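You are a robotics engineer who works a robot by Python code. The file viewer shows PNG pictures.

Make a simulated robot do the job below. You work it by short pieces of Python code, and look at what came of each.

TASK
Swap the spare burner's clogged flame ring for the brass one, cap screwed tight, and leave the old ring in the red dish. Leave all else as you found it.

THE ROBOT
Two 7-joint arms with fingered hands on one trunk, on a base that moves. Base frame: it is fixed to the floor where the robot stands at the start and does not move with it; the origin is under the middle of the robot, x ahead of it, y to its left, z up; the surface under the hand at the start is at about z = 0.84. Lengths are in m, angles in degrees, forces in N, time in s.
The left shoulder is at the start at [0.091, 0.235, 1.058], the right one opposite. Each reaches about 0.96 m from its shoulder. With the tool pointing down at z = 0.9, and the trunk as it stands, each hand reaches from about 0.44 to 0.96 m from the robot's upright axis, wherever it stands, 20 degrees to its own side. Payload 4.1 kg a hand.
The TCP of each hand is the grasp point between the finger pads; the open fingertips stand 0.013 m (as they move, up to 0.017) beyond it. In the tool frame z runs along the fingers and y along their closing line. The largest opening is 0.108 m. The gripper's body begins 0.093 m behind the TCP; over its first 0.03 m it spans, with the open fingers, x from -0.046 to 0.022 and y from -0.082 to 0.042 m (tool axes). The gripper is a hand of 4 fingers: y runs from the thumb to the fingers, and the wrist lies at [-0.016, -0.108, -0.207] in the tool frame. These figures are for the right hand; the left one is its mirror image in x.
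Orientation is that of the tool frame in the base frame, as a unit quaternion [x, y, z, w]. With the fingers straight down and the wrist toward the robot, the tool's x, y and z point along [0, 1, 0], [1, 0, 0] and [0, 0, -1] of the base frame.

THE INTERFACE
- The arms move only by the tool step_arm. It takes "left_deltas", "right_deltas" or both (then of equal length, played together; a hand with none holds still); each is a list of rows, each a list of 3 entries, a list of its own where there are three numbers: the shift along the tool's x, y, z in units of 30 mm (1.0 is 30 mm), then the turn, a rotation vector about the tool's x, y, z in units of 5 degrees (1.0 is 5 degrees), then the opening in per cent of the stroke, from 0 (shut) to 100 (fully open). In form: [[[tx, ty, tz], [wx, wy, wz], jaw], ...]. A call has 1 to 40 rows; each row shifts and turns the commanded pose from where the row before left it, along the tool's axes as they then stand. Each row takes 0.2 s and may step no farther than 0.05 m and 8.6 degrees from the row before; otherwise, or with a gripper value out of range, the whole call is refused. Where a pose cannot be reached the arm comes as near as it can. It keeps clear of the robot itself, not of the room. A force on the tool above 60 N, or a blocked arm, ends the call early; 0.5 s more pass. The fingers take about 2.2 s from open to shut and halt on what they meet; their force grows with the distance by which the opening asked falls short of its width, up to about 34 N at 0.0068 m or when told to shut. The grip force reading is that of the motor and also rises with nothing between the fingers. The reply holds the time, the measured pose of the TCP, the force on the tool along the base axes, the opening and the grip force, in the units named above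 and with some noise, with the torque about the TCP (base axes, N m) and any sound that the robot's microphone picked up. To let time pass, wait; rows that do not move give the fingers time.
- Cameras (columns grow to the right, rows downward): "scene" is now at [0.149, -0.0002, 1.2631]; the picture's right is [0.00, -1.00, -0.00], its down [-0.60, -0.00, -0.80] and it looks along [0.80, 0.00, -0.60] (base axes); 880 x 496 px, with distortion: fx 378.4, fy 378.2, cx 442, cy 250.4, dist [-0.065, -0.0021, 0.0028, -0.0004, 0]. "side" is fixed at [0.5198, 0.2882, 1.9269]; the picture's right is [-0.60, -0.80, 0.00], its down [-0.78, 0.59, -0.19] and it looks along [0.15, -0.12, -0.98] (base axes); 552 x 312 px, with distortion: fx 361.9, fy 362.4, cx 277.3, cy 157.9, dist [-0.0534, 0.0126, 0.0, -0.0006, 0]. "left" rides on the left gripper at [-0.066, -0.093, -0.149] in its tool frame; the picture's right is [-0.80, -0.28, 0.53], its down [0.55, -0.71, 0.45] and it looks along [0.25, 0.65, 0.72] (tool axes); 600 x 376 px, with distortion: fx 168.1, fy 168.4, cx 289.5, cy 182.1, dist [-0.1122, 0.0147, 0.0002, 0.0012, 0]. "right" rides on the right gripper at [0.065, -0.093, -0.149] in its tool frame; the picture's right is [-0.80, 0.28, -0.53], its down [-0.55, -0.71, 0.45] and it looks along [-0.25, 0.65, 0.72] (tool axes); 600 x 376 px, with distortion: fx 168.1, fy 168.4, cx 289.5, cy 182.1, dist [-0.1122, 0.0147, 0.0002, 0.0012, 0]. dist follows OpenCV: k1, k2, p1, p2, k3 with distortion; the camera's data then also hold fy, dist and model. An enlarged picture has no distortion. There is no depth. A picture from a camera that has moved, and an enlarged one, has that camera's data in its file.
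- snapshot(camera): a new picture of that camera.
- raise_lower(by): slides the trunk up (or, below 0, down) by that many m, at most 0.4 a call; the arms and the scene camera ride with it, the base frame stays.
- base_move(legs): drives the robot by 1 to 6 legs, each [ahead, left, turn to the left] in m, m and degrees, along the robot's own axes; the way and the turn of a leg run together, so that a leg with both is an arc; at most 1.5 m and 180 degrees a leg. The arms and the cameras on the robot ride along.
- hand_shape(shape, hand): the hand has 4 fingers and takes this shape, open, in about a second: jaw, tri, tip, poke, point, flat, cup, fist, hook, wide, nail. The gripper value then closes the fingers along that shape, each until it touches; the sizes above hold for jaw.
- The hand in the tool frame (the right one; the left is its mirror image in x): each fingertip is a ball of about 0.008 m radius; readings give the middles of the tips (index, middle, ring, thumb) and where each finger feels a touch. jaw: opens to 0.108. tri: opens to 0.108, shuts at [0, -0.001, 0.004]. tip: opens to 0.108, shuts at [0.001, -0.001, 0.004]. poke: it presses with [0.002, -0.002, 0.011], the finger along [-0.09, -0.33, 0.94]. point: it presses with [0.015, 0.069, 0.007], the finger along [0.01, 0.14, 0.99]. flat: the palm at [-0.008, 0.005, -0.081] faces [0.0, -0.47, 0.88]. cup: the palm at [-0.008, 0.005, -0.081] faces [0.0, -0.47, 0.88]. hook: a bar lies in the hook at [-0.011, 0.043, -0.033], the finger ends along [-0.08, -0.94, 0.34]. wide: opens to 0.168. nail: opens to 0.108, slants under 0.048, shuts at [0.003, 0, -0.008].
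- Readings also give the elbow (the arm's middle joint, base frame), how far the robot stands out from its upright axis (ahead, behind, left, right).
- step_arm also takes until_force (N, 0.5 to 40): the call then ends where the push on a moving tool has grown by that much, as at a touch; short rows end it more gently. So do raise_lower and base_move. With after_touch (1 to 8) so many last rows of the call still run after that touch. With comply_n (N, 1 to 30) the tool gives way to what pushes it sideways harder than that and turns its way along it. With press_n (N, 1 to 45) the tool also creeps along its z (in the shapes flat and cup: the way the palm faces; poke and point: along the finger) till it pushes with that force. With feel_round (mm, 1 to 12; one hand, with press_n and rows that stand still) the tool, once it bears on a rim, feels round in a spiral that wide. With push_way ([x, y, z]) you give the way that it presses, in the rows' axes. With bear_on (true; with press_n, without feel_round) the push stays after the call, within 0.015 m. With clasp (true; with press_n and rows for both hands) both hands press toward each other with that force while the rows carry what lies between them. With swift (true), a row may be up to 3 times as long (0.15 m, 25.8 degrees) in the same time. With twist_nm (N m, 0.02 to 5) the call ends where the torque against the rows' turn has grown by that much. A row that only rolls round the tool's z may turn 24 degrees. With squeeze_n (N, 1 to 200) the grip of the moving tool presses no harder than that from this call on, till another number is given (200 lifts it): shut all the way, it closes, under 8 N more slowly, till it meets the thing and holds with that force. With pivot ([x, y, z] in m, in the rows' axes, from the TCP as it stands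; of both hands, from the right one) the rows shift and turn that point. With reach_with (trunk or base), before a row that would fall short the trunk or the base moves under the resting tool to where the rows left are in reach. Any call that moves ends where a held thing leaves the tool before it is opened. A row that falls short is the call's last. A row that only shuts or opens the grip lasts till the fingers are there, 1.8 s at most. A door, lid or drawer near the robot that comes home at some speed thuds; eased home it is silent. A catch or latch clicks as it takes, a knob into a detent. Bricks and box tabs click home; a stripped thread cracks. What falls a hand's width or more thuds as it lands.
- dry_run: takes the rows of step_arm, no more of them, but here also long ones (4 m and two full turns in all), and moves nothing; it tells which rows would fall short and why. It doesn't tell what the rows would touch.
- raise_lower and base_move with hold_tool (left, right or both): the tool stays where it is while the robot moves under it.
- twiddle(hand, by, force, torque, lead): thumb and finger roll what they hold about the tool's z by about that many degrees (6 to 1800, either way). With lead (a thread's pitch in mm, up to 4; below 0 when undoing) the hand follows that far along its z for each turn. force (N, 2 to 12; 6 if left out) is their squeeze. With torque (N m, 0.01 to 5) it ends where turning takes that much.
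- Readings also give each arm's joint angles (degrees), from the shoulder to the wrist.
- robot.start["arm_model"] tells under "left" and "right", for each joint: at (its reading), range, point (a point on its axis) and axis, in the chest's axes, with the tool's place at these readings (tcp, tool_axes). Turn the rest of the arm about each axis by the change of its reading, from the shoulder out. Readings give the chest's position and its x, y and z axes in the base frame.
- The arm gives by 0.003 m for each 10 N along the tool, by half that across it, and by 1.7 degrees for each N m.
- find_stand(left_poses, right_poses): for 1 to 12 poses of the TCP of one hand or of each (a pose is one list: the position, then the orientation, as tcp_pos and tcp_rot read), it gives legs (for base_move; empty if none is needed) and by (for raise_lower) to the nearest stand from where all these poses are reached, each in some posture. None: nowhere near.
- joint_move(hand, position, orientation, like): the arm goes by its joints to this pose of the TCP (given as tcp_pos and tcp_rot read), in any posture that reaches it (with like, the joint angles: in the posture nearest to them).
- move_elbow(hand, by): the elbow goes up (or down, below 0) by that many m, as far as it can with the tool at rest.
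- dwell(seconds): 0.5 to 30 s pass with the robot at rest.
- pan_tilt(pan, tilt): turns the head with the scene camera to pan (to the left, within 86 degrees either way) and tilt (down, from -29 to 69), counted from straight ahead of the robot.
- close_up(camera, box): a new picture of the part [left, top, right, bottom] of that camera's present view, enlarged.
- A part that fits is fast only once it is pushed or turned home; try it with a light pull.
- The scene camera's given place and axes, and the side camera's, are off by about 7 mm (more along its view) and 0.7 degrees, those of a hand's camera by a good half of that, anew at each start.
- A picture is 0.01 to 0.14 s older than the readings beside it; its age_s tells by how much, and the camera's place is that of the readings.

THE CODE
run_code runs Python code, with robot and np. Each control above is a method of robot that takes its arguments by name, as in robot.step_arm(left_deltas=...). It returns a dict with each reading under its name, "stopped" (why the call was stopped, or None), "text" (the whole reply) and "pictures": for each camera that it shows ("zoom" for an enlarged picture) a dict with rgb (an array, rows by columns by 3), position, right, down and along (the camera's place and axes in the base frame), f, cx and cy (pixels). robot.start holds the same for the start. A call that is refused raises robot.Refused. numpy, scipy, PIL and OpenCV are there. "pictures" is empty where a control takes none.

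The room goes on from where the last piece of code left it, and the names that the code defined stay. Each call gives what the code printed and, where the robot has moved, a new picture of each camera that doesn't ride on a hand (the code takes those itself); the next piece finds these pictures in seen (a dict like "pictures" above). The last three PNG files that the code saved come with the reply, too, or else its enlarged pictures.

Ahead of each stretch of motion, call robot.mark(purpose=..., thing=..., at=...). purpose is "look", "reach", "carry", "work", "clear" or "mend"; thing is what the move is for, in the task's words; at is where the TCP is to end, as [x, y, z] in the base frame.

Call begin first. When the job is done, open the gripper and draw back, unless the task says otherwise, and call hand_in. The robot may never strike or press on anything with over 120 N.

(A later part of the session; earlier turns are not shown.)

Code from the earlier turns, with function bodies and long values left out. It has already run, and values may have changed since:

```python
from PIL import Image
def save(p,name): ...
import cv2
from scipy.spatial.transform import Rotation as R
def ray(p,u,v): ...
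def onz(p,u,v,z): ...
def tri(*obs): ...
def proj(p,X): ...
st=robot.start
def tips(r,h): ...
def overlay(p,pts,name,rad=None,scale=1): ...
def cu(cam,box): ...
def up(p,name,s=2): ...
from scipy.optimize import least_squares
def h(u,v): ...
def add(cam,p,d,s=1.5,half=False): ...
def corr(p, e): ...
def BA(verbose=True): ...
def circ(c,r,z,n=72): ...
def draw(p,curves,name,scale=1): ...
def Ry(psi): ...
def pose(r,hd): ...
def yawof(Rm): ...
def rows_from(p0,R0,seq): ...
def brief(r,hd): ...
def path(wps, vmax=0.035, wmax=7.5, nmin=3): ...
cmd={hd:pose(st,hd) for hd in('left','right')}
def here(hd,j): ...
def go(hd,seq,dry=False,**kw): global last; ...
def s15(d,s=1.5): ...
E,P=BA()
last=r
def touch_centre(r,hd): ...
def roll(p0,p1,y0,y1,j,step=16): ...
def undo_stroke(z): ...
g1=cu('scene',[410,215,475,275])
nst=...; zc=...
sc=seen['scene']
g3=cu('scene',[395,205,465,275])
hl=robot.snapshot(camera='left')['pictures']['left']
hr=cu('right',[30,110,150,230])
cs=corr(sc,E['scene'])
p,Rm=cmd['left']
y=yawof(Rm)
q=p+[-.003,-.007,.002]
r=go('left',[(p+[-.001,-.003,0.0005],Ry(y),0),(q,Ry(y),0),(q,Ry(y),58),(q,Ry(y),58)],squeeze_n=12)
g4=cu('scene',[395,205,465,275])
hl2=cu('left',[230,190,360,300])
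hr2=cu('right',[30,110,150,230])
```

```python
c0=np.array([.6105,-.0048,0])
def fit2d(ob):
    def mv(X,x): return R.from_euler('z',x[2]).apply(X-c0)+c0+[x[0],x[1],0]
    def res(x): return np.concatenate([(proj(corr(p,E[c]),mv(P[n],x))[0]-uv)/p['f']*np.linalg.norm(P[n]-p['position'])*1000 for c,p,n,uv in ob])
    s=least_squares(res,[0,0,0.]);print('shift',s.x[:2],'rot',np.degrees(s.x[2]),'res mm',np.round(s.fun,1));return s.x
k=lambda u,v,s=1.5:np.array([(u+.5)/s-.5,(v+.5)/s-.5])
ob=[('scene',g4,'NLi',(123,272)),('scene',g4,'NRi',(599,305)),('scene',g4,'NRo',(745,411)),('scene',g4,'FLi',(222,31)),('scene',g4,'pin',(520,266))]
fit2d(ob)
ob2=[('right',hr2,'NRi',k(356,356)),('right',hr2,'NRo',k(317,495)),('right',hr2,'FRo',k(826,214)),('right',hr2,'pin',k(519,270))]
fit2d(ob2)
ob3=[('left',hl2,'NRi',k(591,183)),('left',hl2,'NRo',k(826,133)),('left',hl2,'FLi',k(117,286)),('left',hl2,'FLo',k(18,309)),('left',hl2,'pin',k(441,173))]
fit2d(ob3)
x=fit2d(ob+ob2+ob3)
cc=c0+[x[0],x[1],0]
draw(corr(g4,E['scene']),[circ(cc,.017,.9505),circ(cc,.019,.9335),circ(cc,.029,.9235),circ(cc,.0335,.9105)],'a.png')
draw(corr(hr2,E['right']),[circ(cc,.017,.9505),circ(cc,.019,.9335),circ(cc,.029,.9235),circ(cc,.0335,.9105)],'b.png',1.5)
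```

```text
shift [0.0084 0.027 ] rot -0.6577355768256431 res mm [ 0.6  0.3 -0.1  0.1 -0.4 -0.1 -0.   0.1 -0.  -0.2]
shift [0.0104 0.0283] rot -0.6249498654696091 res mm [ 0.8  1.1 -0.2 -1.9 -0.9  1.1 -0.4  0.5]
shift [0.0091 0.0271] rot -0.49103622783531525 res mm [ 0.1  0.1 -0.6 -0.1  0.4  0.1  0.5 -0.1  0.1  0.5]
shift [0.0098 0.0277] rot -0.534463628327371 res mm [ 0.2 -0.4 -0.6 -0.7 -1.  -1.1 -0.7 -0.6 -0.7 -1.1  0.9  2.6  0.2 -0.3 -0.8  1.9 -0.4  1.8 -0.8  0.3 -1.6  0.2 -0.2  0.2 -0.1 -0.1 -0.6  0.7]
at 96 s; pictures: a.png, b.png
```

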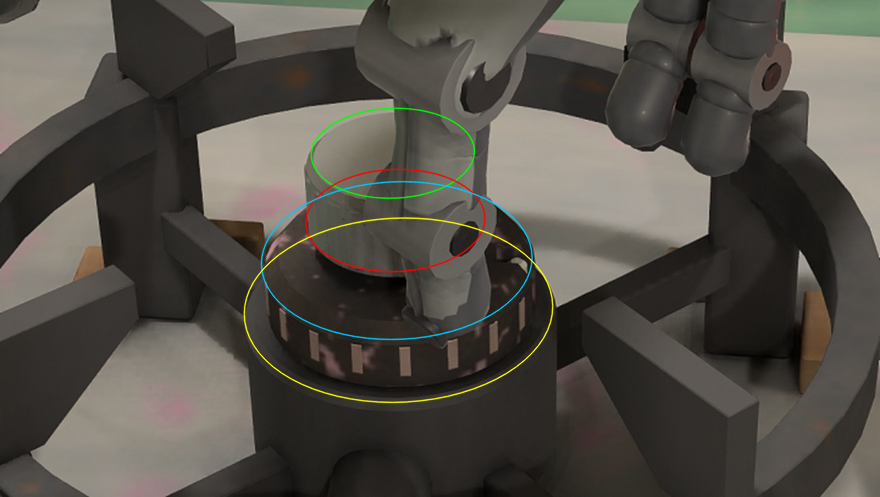

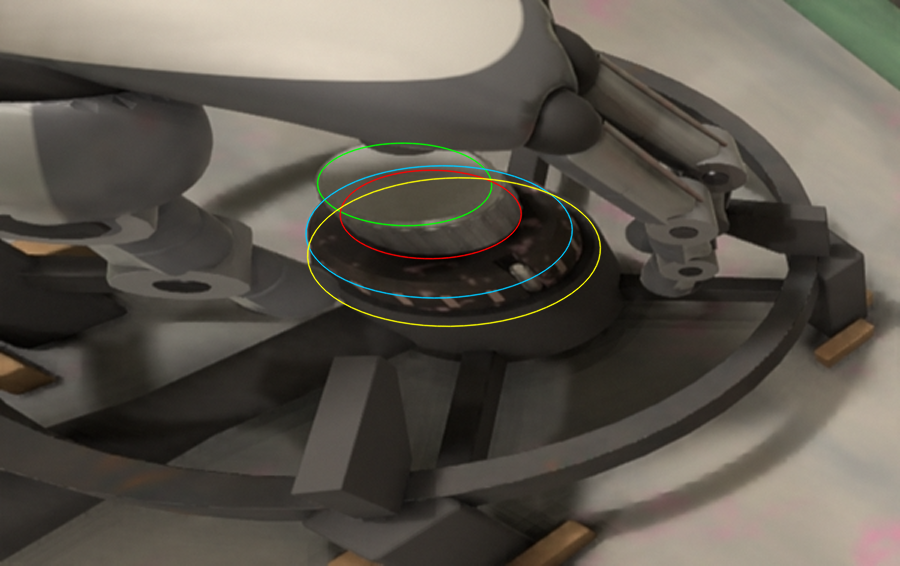

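```python
def resync(hd,w=1.):
    # take the commanded position from the measured one (hand free and at rest)
    p,Rm=pose(last,hd);cmd[hd]=(cmd[hd][0]*(1-w)+p*w,cmd[hd][1])
resync('left',.7)
C=np.array([.6205,.0222,.9448]);y=-34.5
robot.mark(purpose='mend',thing='cap',at=list(C))
p=cmd['left'][0];mid=p+Ry(y)@[.014,-.008,0]
r=go('left',path([here('left',58),[*mid,y,58],[*C,y,54]],vmax=.01),until_force=3)
if not r['stopped']:
    r=go('left',[(C,Ry(y),0)]*4,squeeze_n=12);print(r['left_fingertips'],r['left_touch'],r['left_mean force']);touch_centre(r,'left')
g5=cu('scene',[395,205,465,275]);save(g5,'a.png')
hl3=cu('left',[250,170,360,270]);up(hl3,'b.png',1.5)
```

```text
left t 99.2 pos [0.6212 0.0209 0.9463] yaw -34.5 zaxis [-0.001   0.0062 -1.    ] F [0.6, 0.2, -0.4] T [0.0, -0.01, 0.01] w 0.0582 gf 0.0 elbow [0.3829, 0.3819, 1.2704] stopped None
left t 101.5 pos [0.6215 0.0207 0.9461] yaw -34.5 zaxis [ 0.0017  0.0054 -1.    ] F [0.9, 0.0, 0.4] T [-0.04, -0.07, -0.04] w 0.0295 gf 8.3 elbow [0.3829, 0.3819, 1.2704] stopped None
[[-0.0087, 0.0191, 0.004], [0.01, 0.0192, 0.0043], [0.0273, -0.0073, -0.066], [0.0022, -0.0257, 0.0027]] [[-0.0075, 0.013, 0.0033], [0.0062, 0.0151, 0.0035], None, [0.0018, -0.0194, 0.002]] [0.57, -0.33, 0.14]
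  centre tool [ 0.0018 -0.0019  0.0029] r 0.0175 base [0.621  0.0232 0.9432]
at 101 s; pictures: scene, side, a.png, b.png
```

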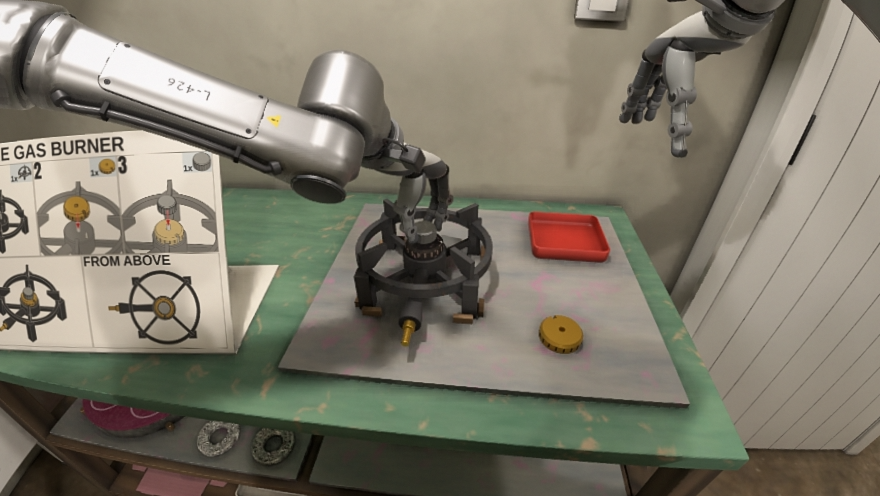

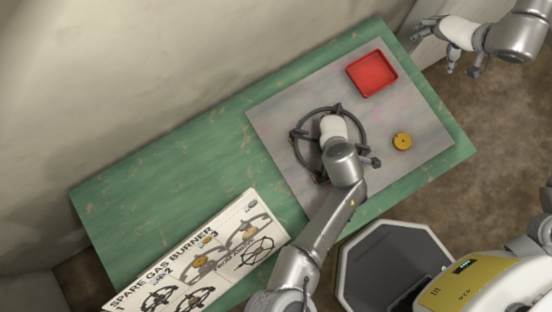

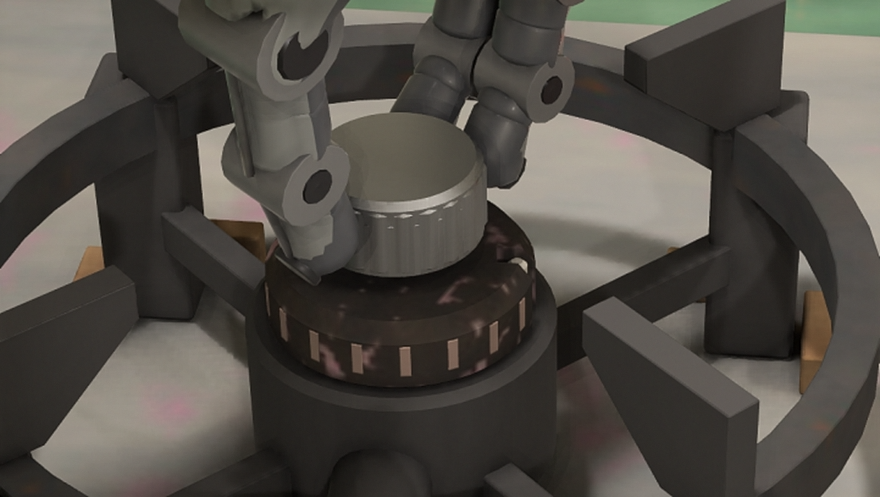

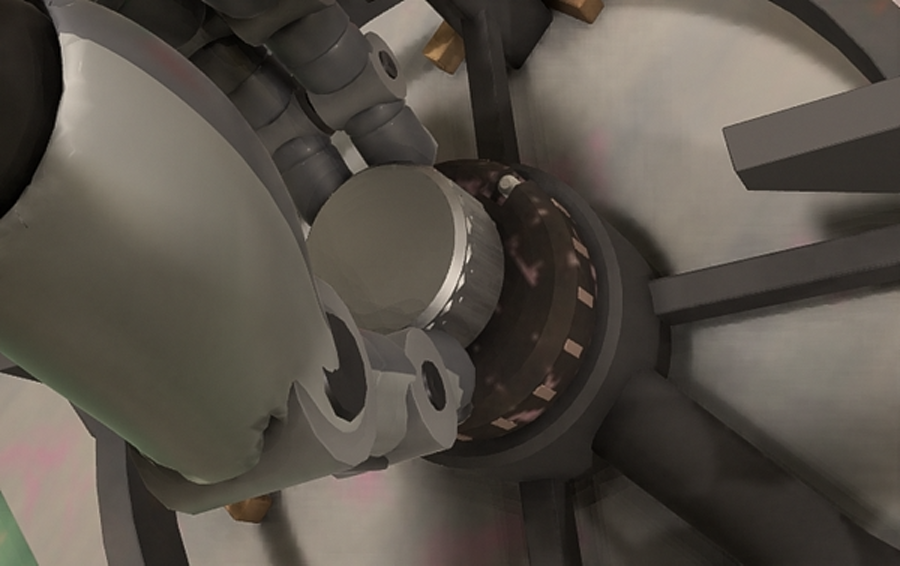

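```python
capseat=dict(cmd=cmd['left'][0].copy(),meas=pose(last,'left')[0].copy())
robot.mark(purpose='carry',thing='cap',at=list(C+[0,0,.02]))
r=go('left',[(C+[0,0,z],Ry(y),0) for z in(.002,.004,.007,.011,.016,.021)],until_force=3)
print(r['left_fingertips'],r.get('left_touch'));touch_centre(r,'left')
g6=cu('scene',[395,195,465,275]);save(g6,'a.png')
hl4=cu('left',[250,170,360,270]);up(hl4,'b.png',1.5)
```

```text
left t 102.6 pos [0.6213 0.0211 0.9463] yaw -34.5 zaxis [-0.0001  0.0045 -1.    ] F [3.3, -0.3, 0.8] T [-0.02, -0.02, 0.02] w 0.0288 gf 9.9 elbow [0.3844, 0.3804, 1.2664] stopped stopped in row 3 (left hand): the force on the tool changed by as much as was asked; the commanded pose now lies on the row's line, as far along as the tool got
[[-0.0102, 0.019, 0.0037], [0.0092, 0.0202, 0.0045], [0.0263, -0.0044, -0.0713], [0.0022, -0.0257, 0.0027]] [[-0.0075, 0.015, 0.0038], [0.0072, 0.0155, 0.0039], None, [0.0021, -0.0199, 0.0021]]
  centre tool [ 0.0004 -0.0016  0.0033] r 0.0184 base [0.6202 0.0224 0.943 ]
at 103 s; pictures: scene, side, a.png, b.png
```

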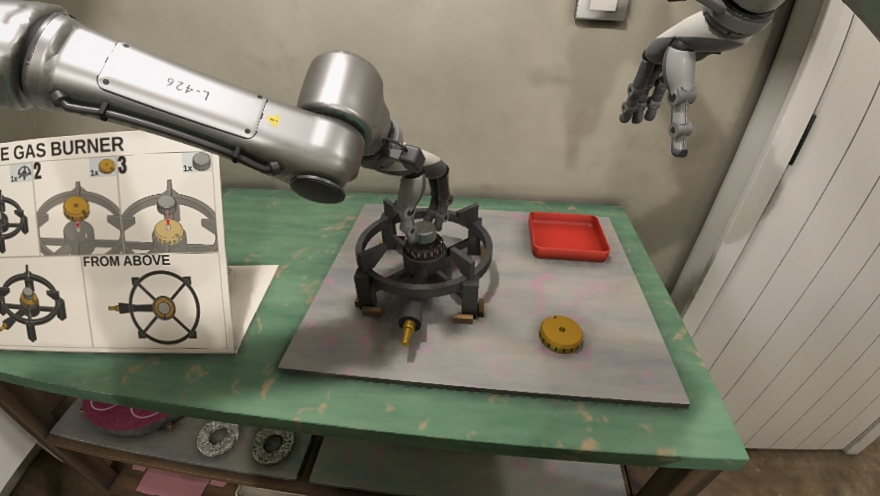

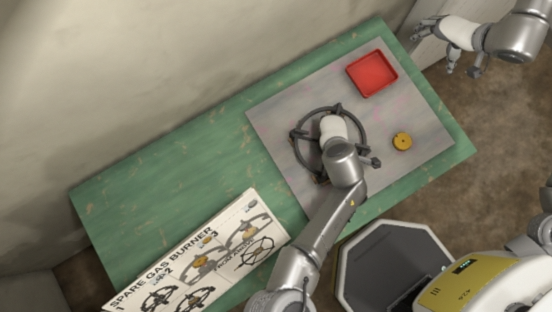

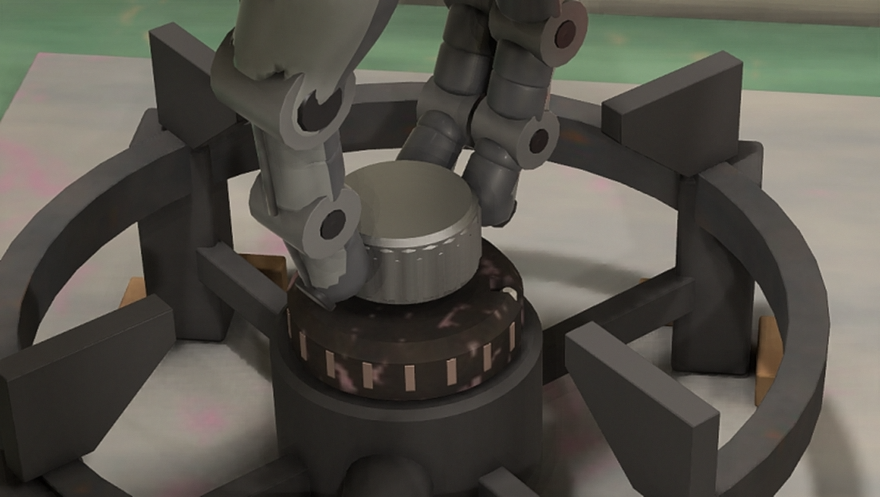

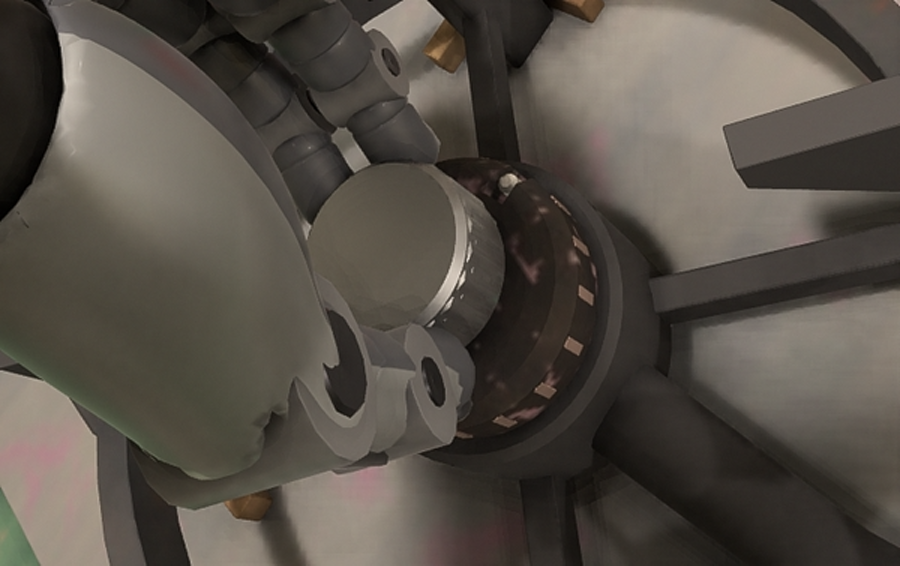

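```python
cmd['left']=(cmd['left'][0],Ry(-34.5))
def roll_about(p0,y0,y1,ct,dz,j,step=12,fix=(0,0,0)):
    ct=np.array([ct[0],ct[1],0.]);c=np.array(p0)+Ry(y0)@ct
    out=[]
    for q,Rm,_ in roll(c,c+[0,0,dz],y0,y1,j,step): out.append((q-Rm@ct+np.array(fix),Rm,j))
    return out
robot.mark(purpose='work',thing='cap',at=[.6206,.0228,.948])
seq=roll_about(cmd['left'][0],-34.5,60,(.0006,-.0016),.003,0,fix=(.0003,0,0))
r=go('left',seq+[seq[-1]]*3,twist_nm=.6);print(r.get('left_mean force'),r['left_fingertips']);touch_centre(r,'left')
g7=cu('scene',[395,205,465,275]);save(g7,'a.png')
```

```text
left t 105.7 pos [0.6227 0.0225 0.9487] yaw 59.7 zaxis [-0.0053  0.0035 -1.    ] F [3.6, -0.1, -2.6] T [0.0, -0.03, -0.15] w 0.0287 gf 11.8 elbow [0.4037, 0.2206, 1.292] stopped None
[4.48, -0.38, -2.6] [[-0.0103, 0.0199, 0.0043], [0.0103, 0.0211, 0.0041], [0.0263, -0.0044, -0.0713], [0.0016, -0.0248, 0.0033]]
  centre tool [ 0.0012 -0.0013  0.0032] r 0.0179 base [0.621  0.022  0.9455]
at 106 s; pictures: scene, side, a.png
```

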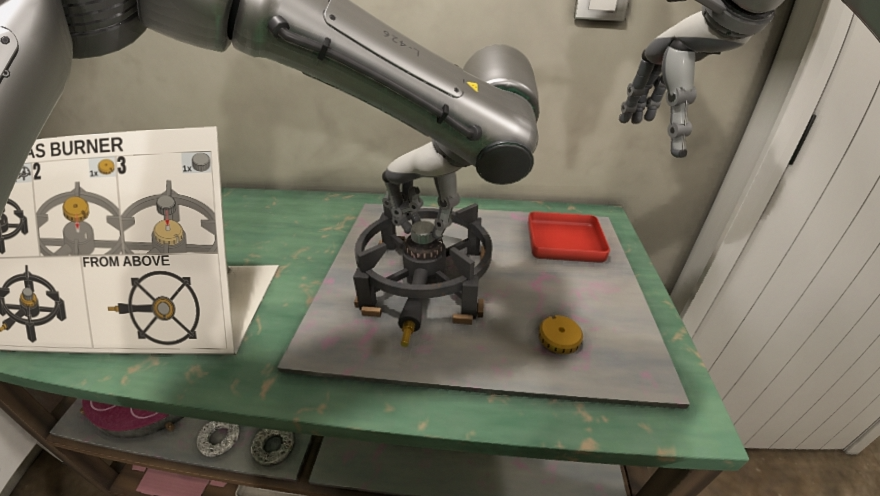

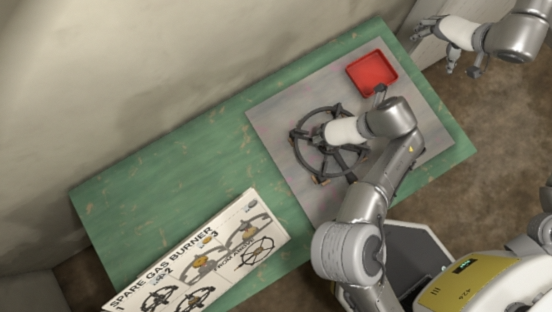

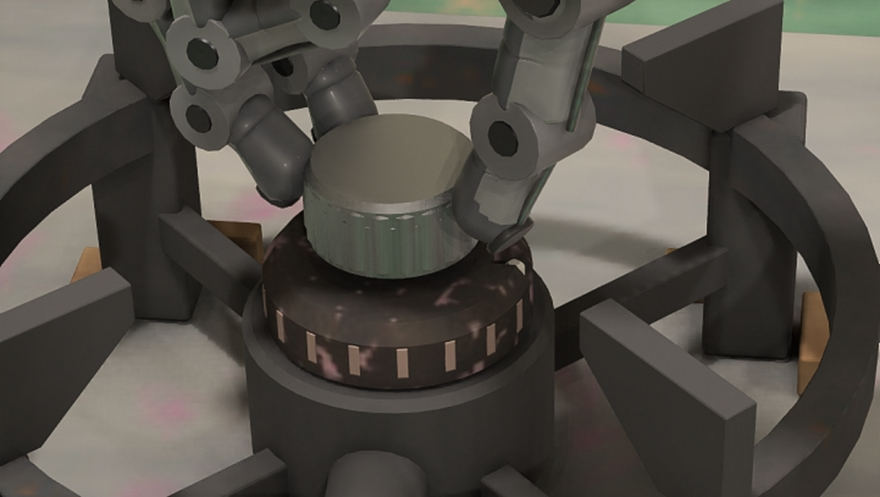

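```python
A=np.array([.6217,.0223])
def stroke(z,y0,y1,dz,sq=12,tw=.6,step=13,yfrom=None):
    # open, swing back to y0, grip, turn to y1
    yf=yawof(cmd['left'][1]) if yfrom is None else yfrom
    Ca=np.array([A[0],A[1],z]);p=cmd['left'][0]
    robot.mark(purpose='work',thing='cap',at=list(Ca+[0,0,dz]))
    r=go('left',[(p,Ry(yf),47)]+roll(p,Ca,yf,y0,47,step=18)+[(Ca,Ry(y0),47)])
    assert not r['stopped'] and r['left_elbow'][2]>1.03
    resync('left',.7)
    r=go('left',[(Ca,Ry(y0),0)]*5,squeeze_n=sq);ct=touch_centre(r,'left');print('  grip mean',r.get('left_mean force'),r['left_fingertips'])
    assert ct is not None and not r['stopped']
    F=np.array(r['left_mean force']);T=np.array(r['left_fingertips'])[[0,1,3]]
    # the cap's middle between the tips
    ct=np.array([np.clip(.5*ct[0]+.25*(T[0,0]+T[1,0]),-.002,.002),np.clip(.5*ct[1]+.25*((T[0,1]+T[1,1])/2+T[2,1]+.002),-.003,.003)])
    seq=roll_about(Ca,y0,y1,ct,dz,0,step=step,fix=np.r_[F[:2]*.0002,0])
    r=go('left',seq+[seq[-1]]*3,twist_nm=tw);print('  mean',r.get('left_mean force'),'pivot',ct,r['left_fingertips']);touch_centre(r,'left')
    return r
r=stroke(.946,-120,60,.003)
g8=cu('scene',[395,205,465,275]);save(g8,'a.png')
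```

```text
left t 110.2 pos [0.6219 0.0227 0.9444] yaw -120.4 zaxis [-0.0014  0.0025 -1.    ] F [0.0, -0.2, 0.1] T [0.02, 0.02, 0.03] w 0.051 gf 0.0 elbow [0.451, 0.3529, 1.1459] stopped None
left t 112.4 pos [0.6221 0.0218 0.9472] yaw -120.4 zaxis [-0.0028  0.0049 -1.    ] F [1.1, -1.7, 0.9] T [-0.06, 0.01, 0.01] w 0.0303 gf 12.2 elbow [0.4436, 0.3525, 1.1504] stopped None
  centre tool [ 0.0003 -0.0001  0.004 ] r 0.0178 base [0.6224 0.0217 0.9432]
  grip mean [0.15, -0.58, 0.12] [[-0.0102, 0.0215, 0.0036], [0.0094, 0.0215, 0.0038], [0.0268, -0.0058, -0.0695], [0.0026, -0.024, 0.0029]]
left t 116.4 pos [0.6228 0.0201 0.9493] yaw 59.4 zaxis [ 0.  0. -1.] F [4.5, -3.2, 1.8] T [0.0, 0.01, -0.23] w 0.0284 gf 12.8 elbow [0.4024, 0.2224, 1.2946] stopped None
  mean [4.61, -3.17, 1.68] pivot [-0.     -0.0002] [[-0.0097, 0.0188, 0.0041], [0.0086, 0.0227, 0.0039], [0.0272, -0.0049, -0.0711], [0.0026, -0.024, 0.0029]]
  centre tool [ 0.0033 -0.0007  0.0038] r 0.0178 base [0.6196 0.0212 0.9455]
at 116 s; pictures: scene, side, a.png
```

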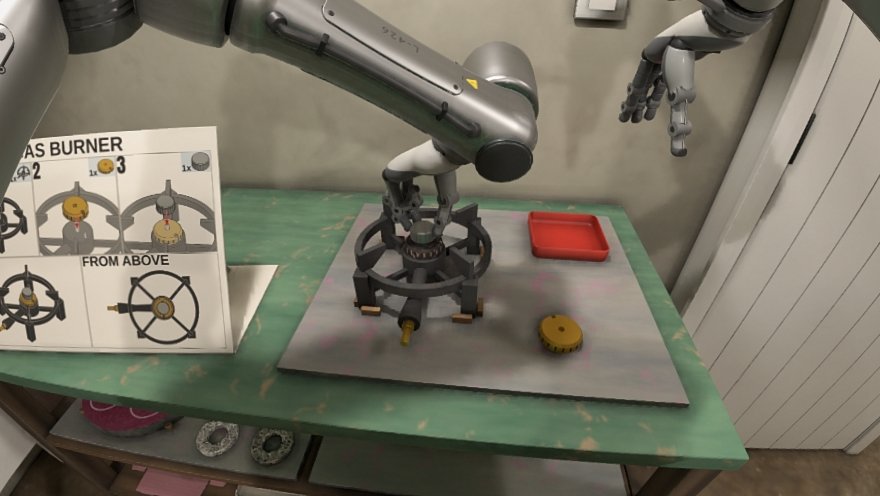

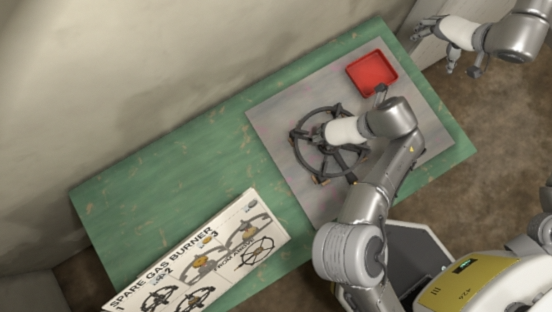

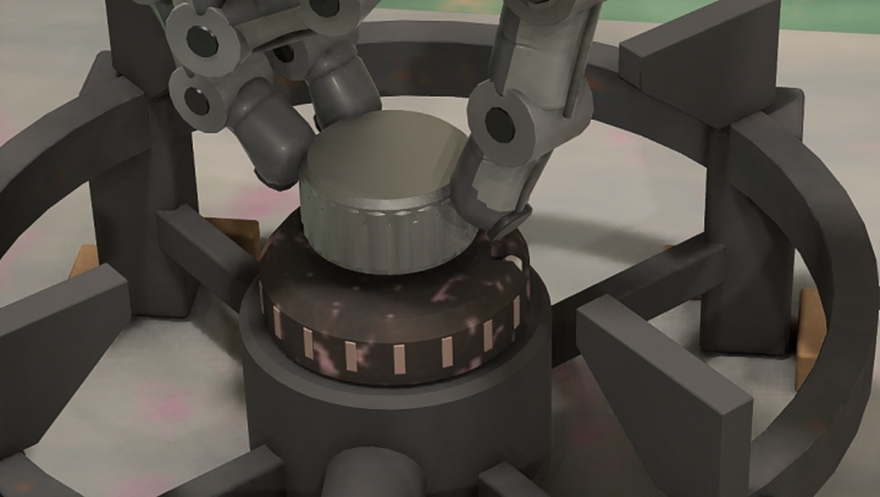

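```python
def crop(p,box,s=2): 
    im=np.asarray(p['rgb']).astype('uint8')[box[1]:box[3],box[0]:box[2]];return cv2.resize(im,None,fx=s,fy=s,interpolation=cv2.INTER_CUBIC)
bx=(255,95,545,335)
Image.fromarray(np.vstack([np.hstack([crop(g3,bx),crop(g5,bx)]),np.hstack([crop(g7,bx),crop(g8,bx)])])).save('a.png')
hl5=cu('left',[270,185,350,255]);up(hl5,'b.png',2)
hr5=cu('right',[50,130,125,190]);up(hr5,'c.png',2)
print(last['text'])
```

```text
t: 116.4
left_tcp_pos: [0.6228, 0.0201, 0.9493]
left_tcp_rot: [0.264, 0.964, 0.0, 0.0]
left_ft_force: [4.5, -3.2, 1.8]
left_mean force: [4.61, -3.17, 1.68]
left_ft_torque: [0.0, 0.01, -0.23]
left_grip_width: 0.0284
left_grip_force: 12.8
left_shape: tri
left_fingertips: [[-0.0097, 0.0188, 0.0041], [0.0086, 0.0227, 0.0039], [0.0272, -0.0049, -0.0711], [0.0026, -0.024, 0.0029]]
left_touch: [[-0.0065, 0.0142, 0.0045], [0.0078, 0.0166, 0.0038], -, [0.0024, -0.0185, 0.003]]
left_joint angles: [125.5, 30.1, -108.4, 102.6, 102.1, -87.6, 145.2]
left_elbow: [0.4024, 0.2224, 1.2946]
right_tcp_pos: [0.6247, -0.2748, 1.0974]
right_tcp_rot: [0.707, 0.707, 0.001, -0.001]
right_ft_force: [0.5, 0.2, 0.1]
right_mean force: [0.04, -0.1, 0.02]
right_ft_torque: [-0.01, 0.0, -0.01]
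right_grip_width: 0.1076
right_grip_force: 0.2
right_shape: jaw
right_fingertips: [[0.009, 0.0613, 0.0048], [-0.0102, 0.0616, 0.0034], [-0.028, 0.0623, -0.0002], [-0.0069, -0.0612, 0.0015]]
right_joint angles: [82.2, 70.1, -37.9, 93.2, -103.3, 96.5, -142.2]
right_elbow: [0.3398, -0.5189, 1.1377]
left joints allow a turn about the tool's z of: [290.0, -70.0]
trunk travel left (down, up): [-0.55, 0.39]
robot x, y, heading: [-0.0019, -0.0003, -0.1]
stands out: [0.707, 0.289, 0.304, 0.6]
chest position: [0.0056, -0.0022, 1.0419]
chest axes: [[1.0, -0.0001, -0.0049], [0.0001, 1.0, 0.0022], [0.0049, -0.0022, 1.0]]
head pan, tilt: [0.1, 36.7]
at 116 s; pictures: a.png, b.png, c.png
```

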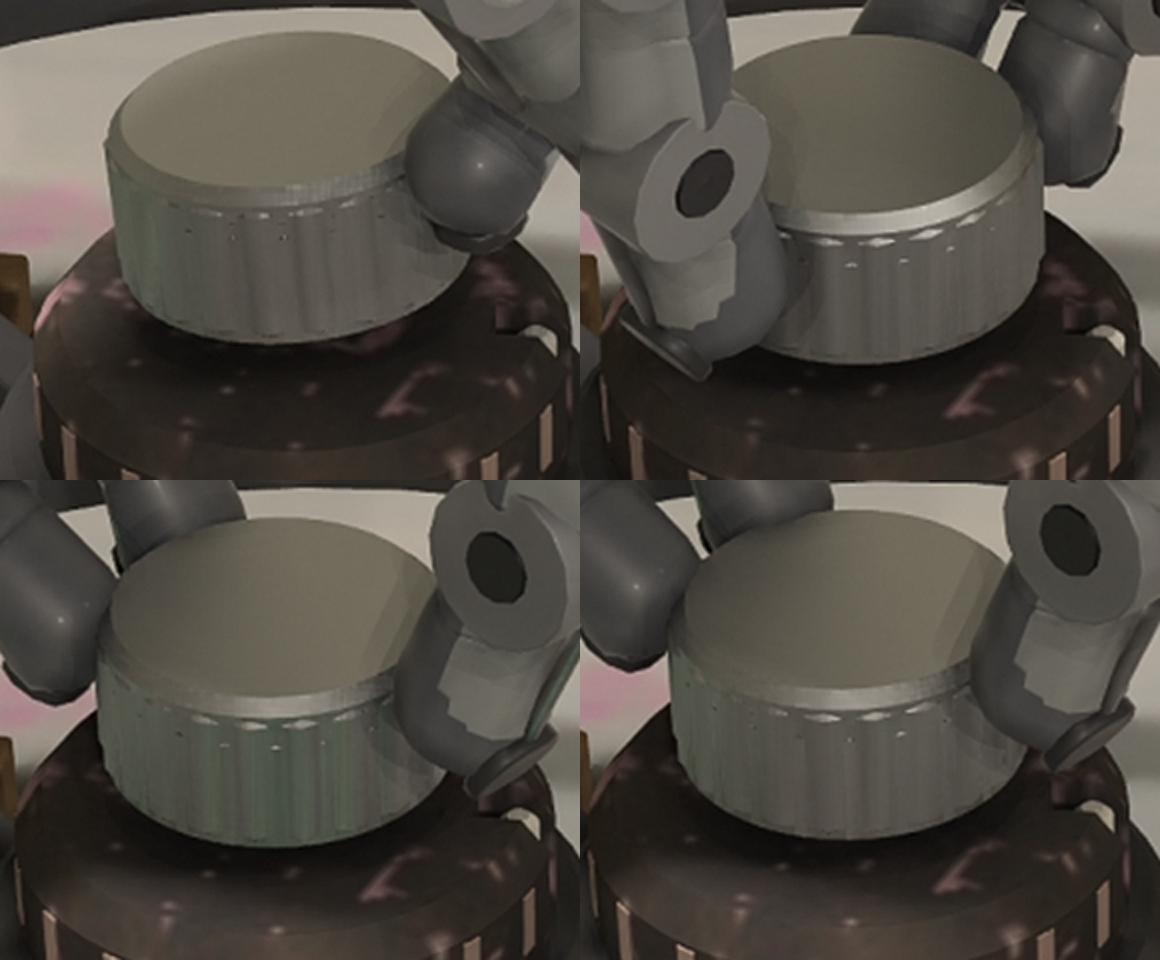

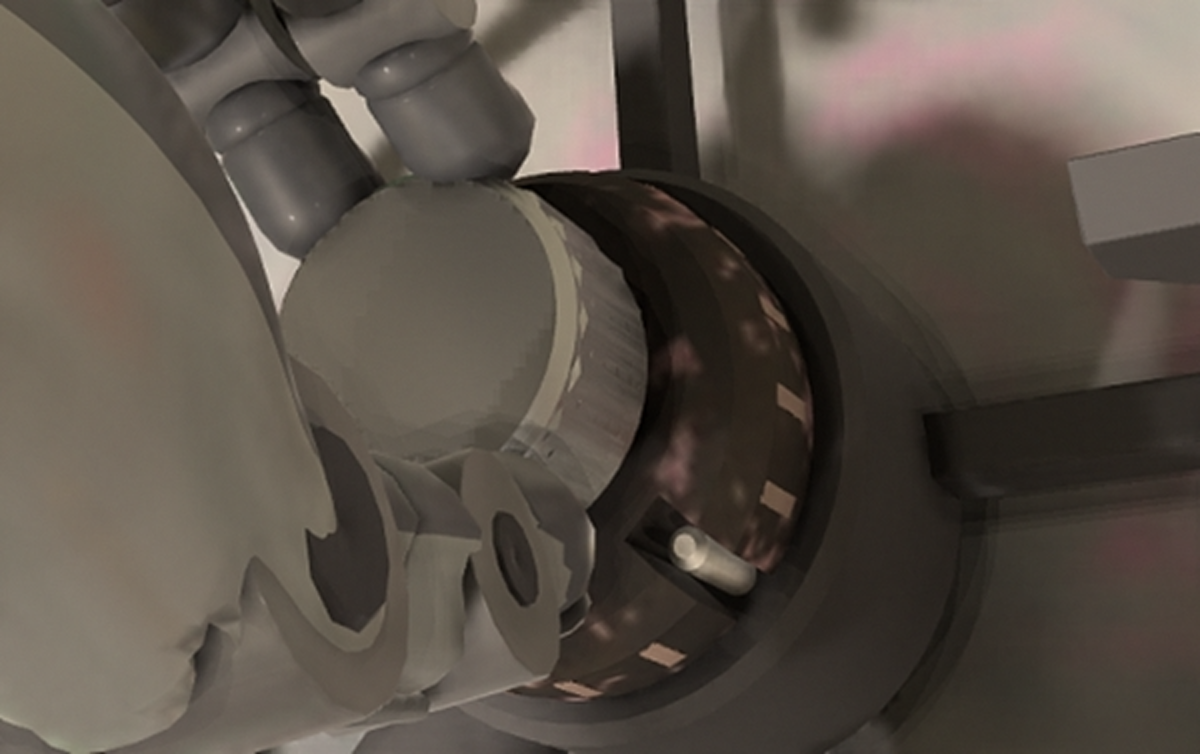

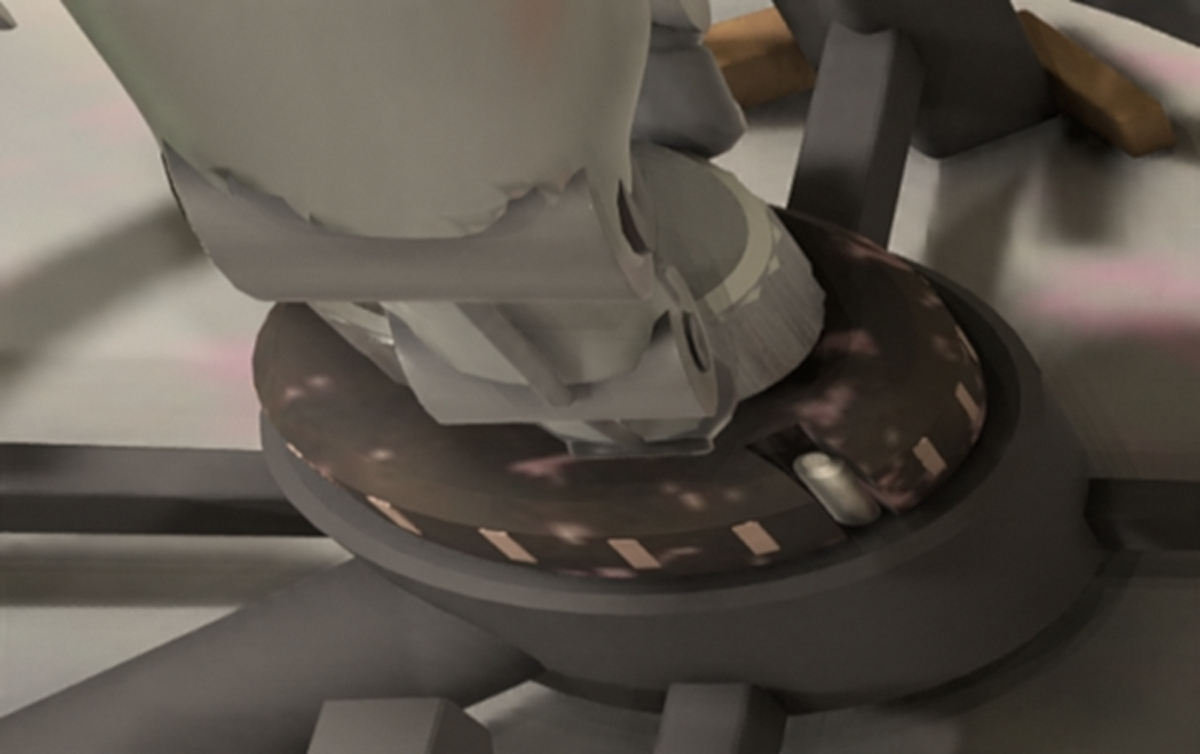

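```python
p=cmd['left'][0].copy()
robot.mark(purpose='work',thing='cap',at=list(p+[0,0,.006]))
seq=[(p+[.0003,0,.001],Ry(59),0),(p+[.0005,0,.0025],Ry(58),0),(p+[.0005,0,.004],Ry(58),0),(p+[.0005,0,.006],Ry(58),0)]
r=go('left',seq+[seq[-1]]*3);print(r.get('left_mean force'),r['left_fingertips'],r.get('left_touch'));print([k for k in r if k not in st])
g9=cu('scene',[395,205,465,275]);save(g9,'a.png')
```

```text
left t 118.3 pos [0.623  0.0229 0.959 ] yaw 58.1 zaxis [ 0.0033 -0.003  -1.    ] F [1.1, -0.8, 3.7] T [0.0, -0.08, 0.01] w 0.0238 gf 11.4 elbow [0.4015, 0.226, 1.2986] stopped None
[0.86, -0.87, 3.45] [[-0.0089, 0.0151, 0.0028], [0.01, 0.0192, 0.0036], [0.0273, -0.0049, -0.0701], [-0.0002, -0.0173, 0.0024]] [[-0.0052, 0.0145, 0.0109], [0.0048, 0.0169, 0.0129], None, [0.0019, -0.0187, 0.0113]]
['left_mean force', 'left_touch', 'right_mean force', "left joints allow a turn about the tool's z of"]
at 118 s; pictures: scene, side, a.png
```

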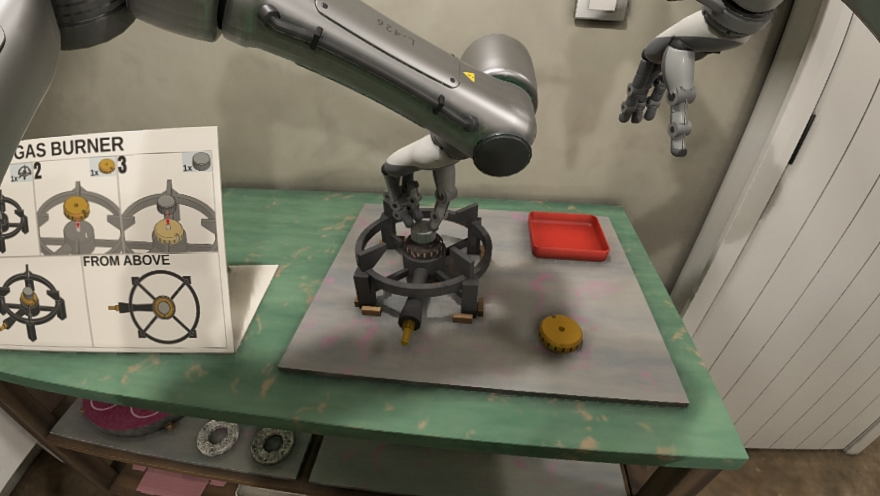

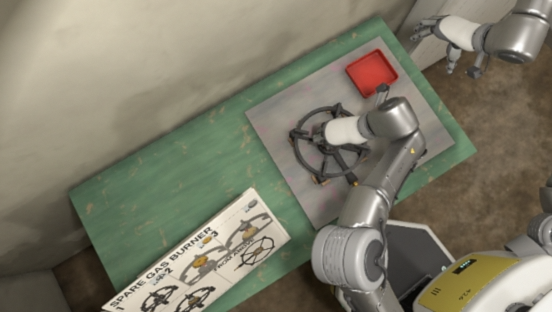

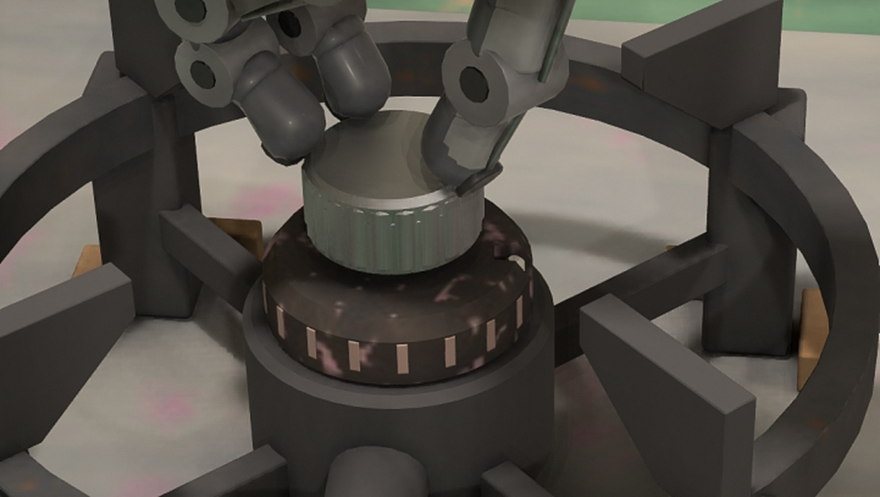

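```python
p=cmd['left'][0].copy()
Ca=np.array([.6215,.022,.9425])
robot.mark(purpose='mend',thing='cap',at=list(Ca))
r=go('left',[(p,Ry(58),47)]*2)
resync('left',.8)
r=go('left',path([here('left',47),[*Ca,58,47]],vmax=.008),until_force=4)
assert not r['stopped']
r=go('left',[(Ca,Ry(58),0)]*5,squeeze_n=18);ct=touch_centre(r,'left');print('  grip mean',r.get('left_mean force'),r['left_fingertips'])
g10=cu('scene',[395,205,465,275])
robot.mark(purpose='work',thing='cap',at=list(Ca+[0,0,.008]))
r=go('left',[(Ca+[0,0,z],Ry(58),0) for z in(.0015,.003,.0045,.006,.008)]+[(Ca+[0,0,.008],Ry(58),0)]*3,until_force=8);touch_centre(r,'left');print(r.get('left_mean force'),r['left_fingertips']);print([k for k in r if k not in st])
g11=cu('scene',[395,205,465,275])
Image.fromarray(np.hstack([crop(g10,(230,40,580,420),1.6),crop(g11,(230,40,580,420),1.6)])).save('a.png')
```

```text
left t 119.4 pos [0.622  0.0228 0.9565] yaw 57.7 zaxis [ 0.  0. -1.] F [0.1, -1.0, -0.1] T [0.03, -0.03, -0.04] w 0.0508 gf 0.0 elbow [0.4015, 0.226, 1.2986] stopped None
left t 120.6 pos [0.6214 0.0217 0.9449] yaw 57.7 zaxis [ 0.  0. -1.] F [-0.5, -0.7, 0.7] T [0.01, 0.0, -0.01] w 0.051 gf 0.1 elbow [0.4047, 0.2214, 1.2917] stopped None
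left t 123.1 pos [0.6215 0.0216 0.9447] yaw 57.7 zaxis [ 0.  0. -1.] F [-0.3, 0.1, 0.7] T [0.01, 0.01, -0.02] w 0.0295 gf 16.9 elbow [0.4047, 0.2214, 1.2917] stopped None
  centre tool [0.0025 0.0009 0.0035] r 0.0180 base [0.6199 0.0236 0.9412]
  grip mean [-0.05, 0.37, -0.05] [[-0.0093, 0.0212, 0.0035], [0.0094, 0.0231, 0.0041], [0.0276, -0.0054, -0.0716], [0.0015, -0.0231, 0.0028]]
left t 125.2 pos [0.6218 0.0206 0.9498] yaw 57.7 zaxis [ 0.  0. -1.] F [0.1, 0.3, -1.9] T [-0.01, 0.03, -0.01] w 0.0279 gf 18.0 elbow [0.4023, 0.2202, 1.296] stopped None
  centre tool [0.0024 0.0009 0.0035] r 0.0176 base [0.6203 0.0226 0.9463]
[-0.01, 0.02, -1.14] [[-0.0094, 0.0216, 0.004], [0.0093, 0.0224, 0.0042], [0.0268, -0.0042, -0.0716], [0.0015, -0.0231, 0.0028]]
['left_mean force', 'left_touch', 'right_mean force', "left joints allow a turn about the tool's z of"]
at 125 s; pictures: scene, side, a.png
```

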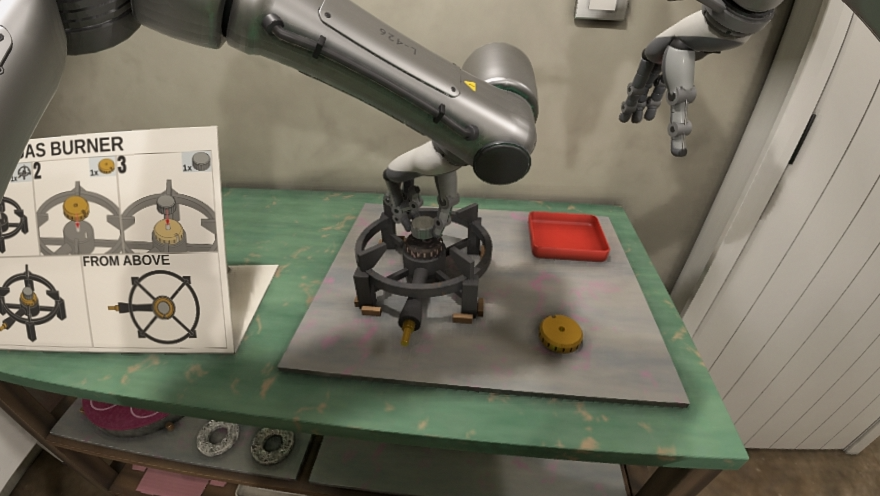

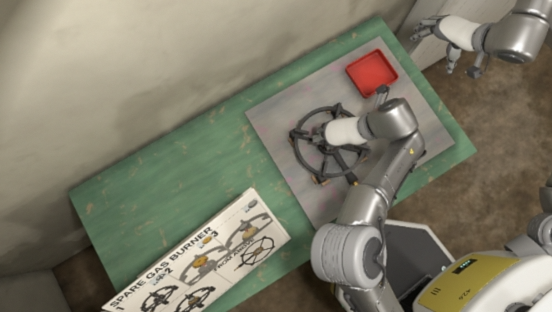

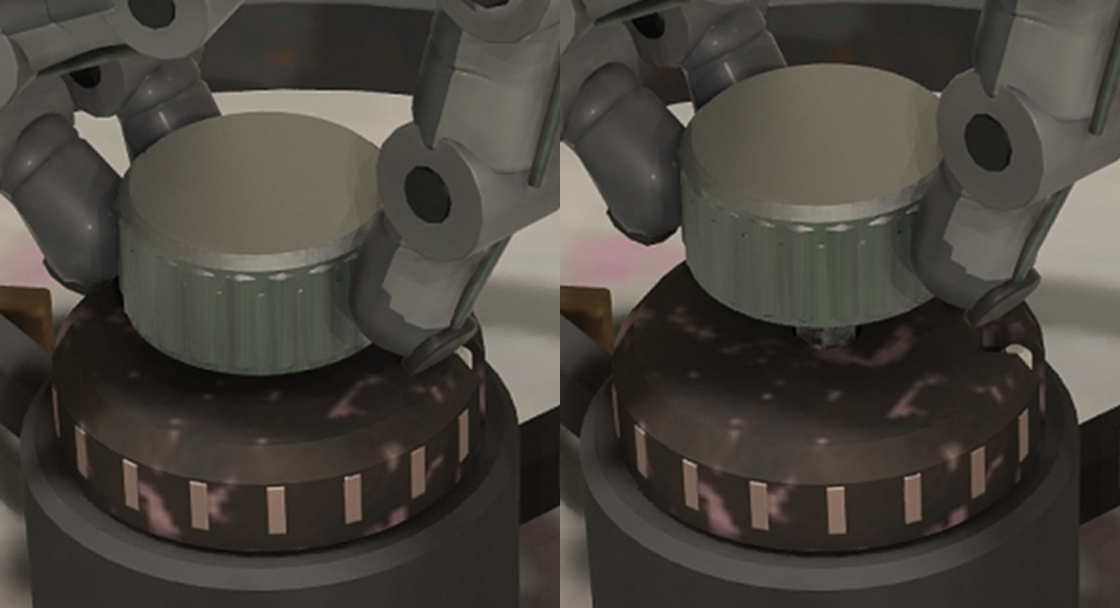

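```python
capseat=dict(cmd=Ca.copy(),meas=np.array([.6215,.0216,.9447]),yaw=58)
capref=cu('left',[265,180,355,260])   # how the cap sits in the fingers
park=[.45,.27,1.02]
seq=path([here('left',0),[Ca[0],Ca[1],.975,58,0],[.595,.06,1.005,52,0],[*park,15,0]],vmax=.035)
go('left',seq,dry=True)
robot.mark(purpose='carry',thing='cap',at=park)
r=go('left',seq);touch_centre(r,'left')
g12=cu('scene',[395,205,465,275]);save(g12,'a.png')
hr6=cu('right',[50,130,125,190]);up(hr6,'b.png',1.5)
s6=cu('side',[300,112,360,162]);up(s6,'c.png',1.5)
```

```text
11 rows; left hand would fall short: row 9, 10, 11 (row 9: joint 3, 4 at its end (1 is at the shoulder); short by 0.035 m and 5.0 degrees; another posture of the arm reaches the last pose; with reach_with the robot looks for a place from which the rows are in reach)
left fingertips at the last pose, as now bent (base frame): [[0.475, 0.266, 1.017], [0.472, 0.284, 1.017], [0.441, 0.295, 1.092], [0.429, 0.265, 1.018]]
left t 128.2 pos [0.4974 0.1992 1.0197] yaw 28.3 zaxis [ 0.0027  0.0007 -1.    ] F [0.1, -0.5, -1.5] T [0.03, -0.01, -0.02] w 0.0282 gf 18.0 elbow [0.2326, 0.436, 1.3682] stopped None
  centre tool [0.0013 0.0013 0.0038] r 0.0183 base [0.4979 0.2009 1.0159]
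at 128 s; pictures: scene, side, a.png, b.png, c.png
```

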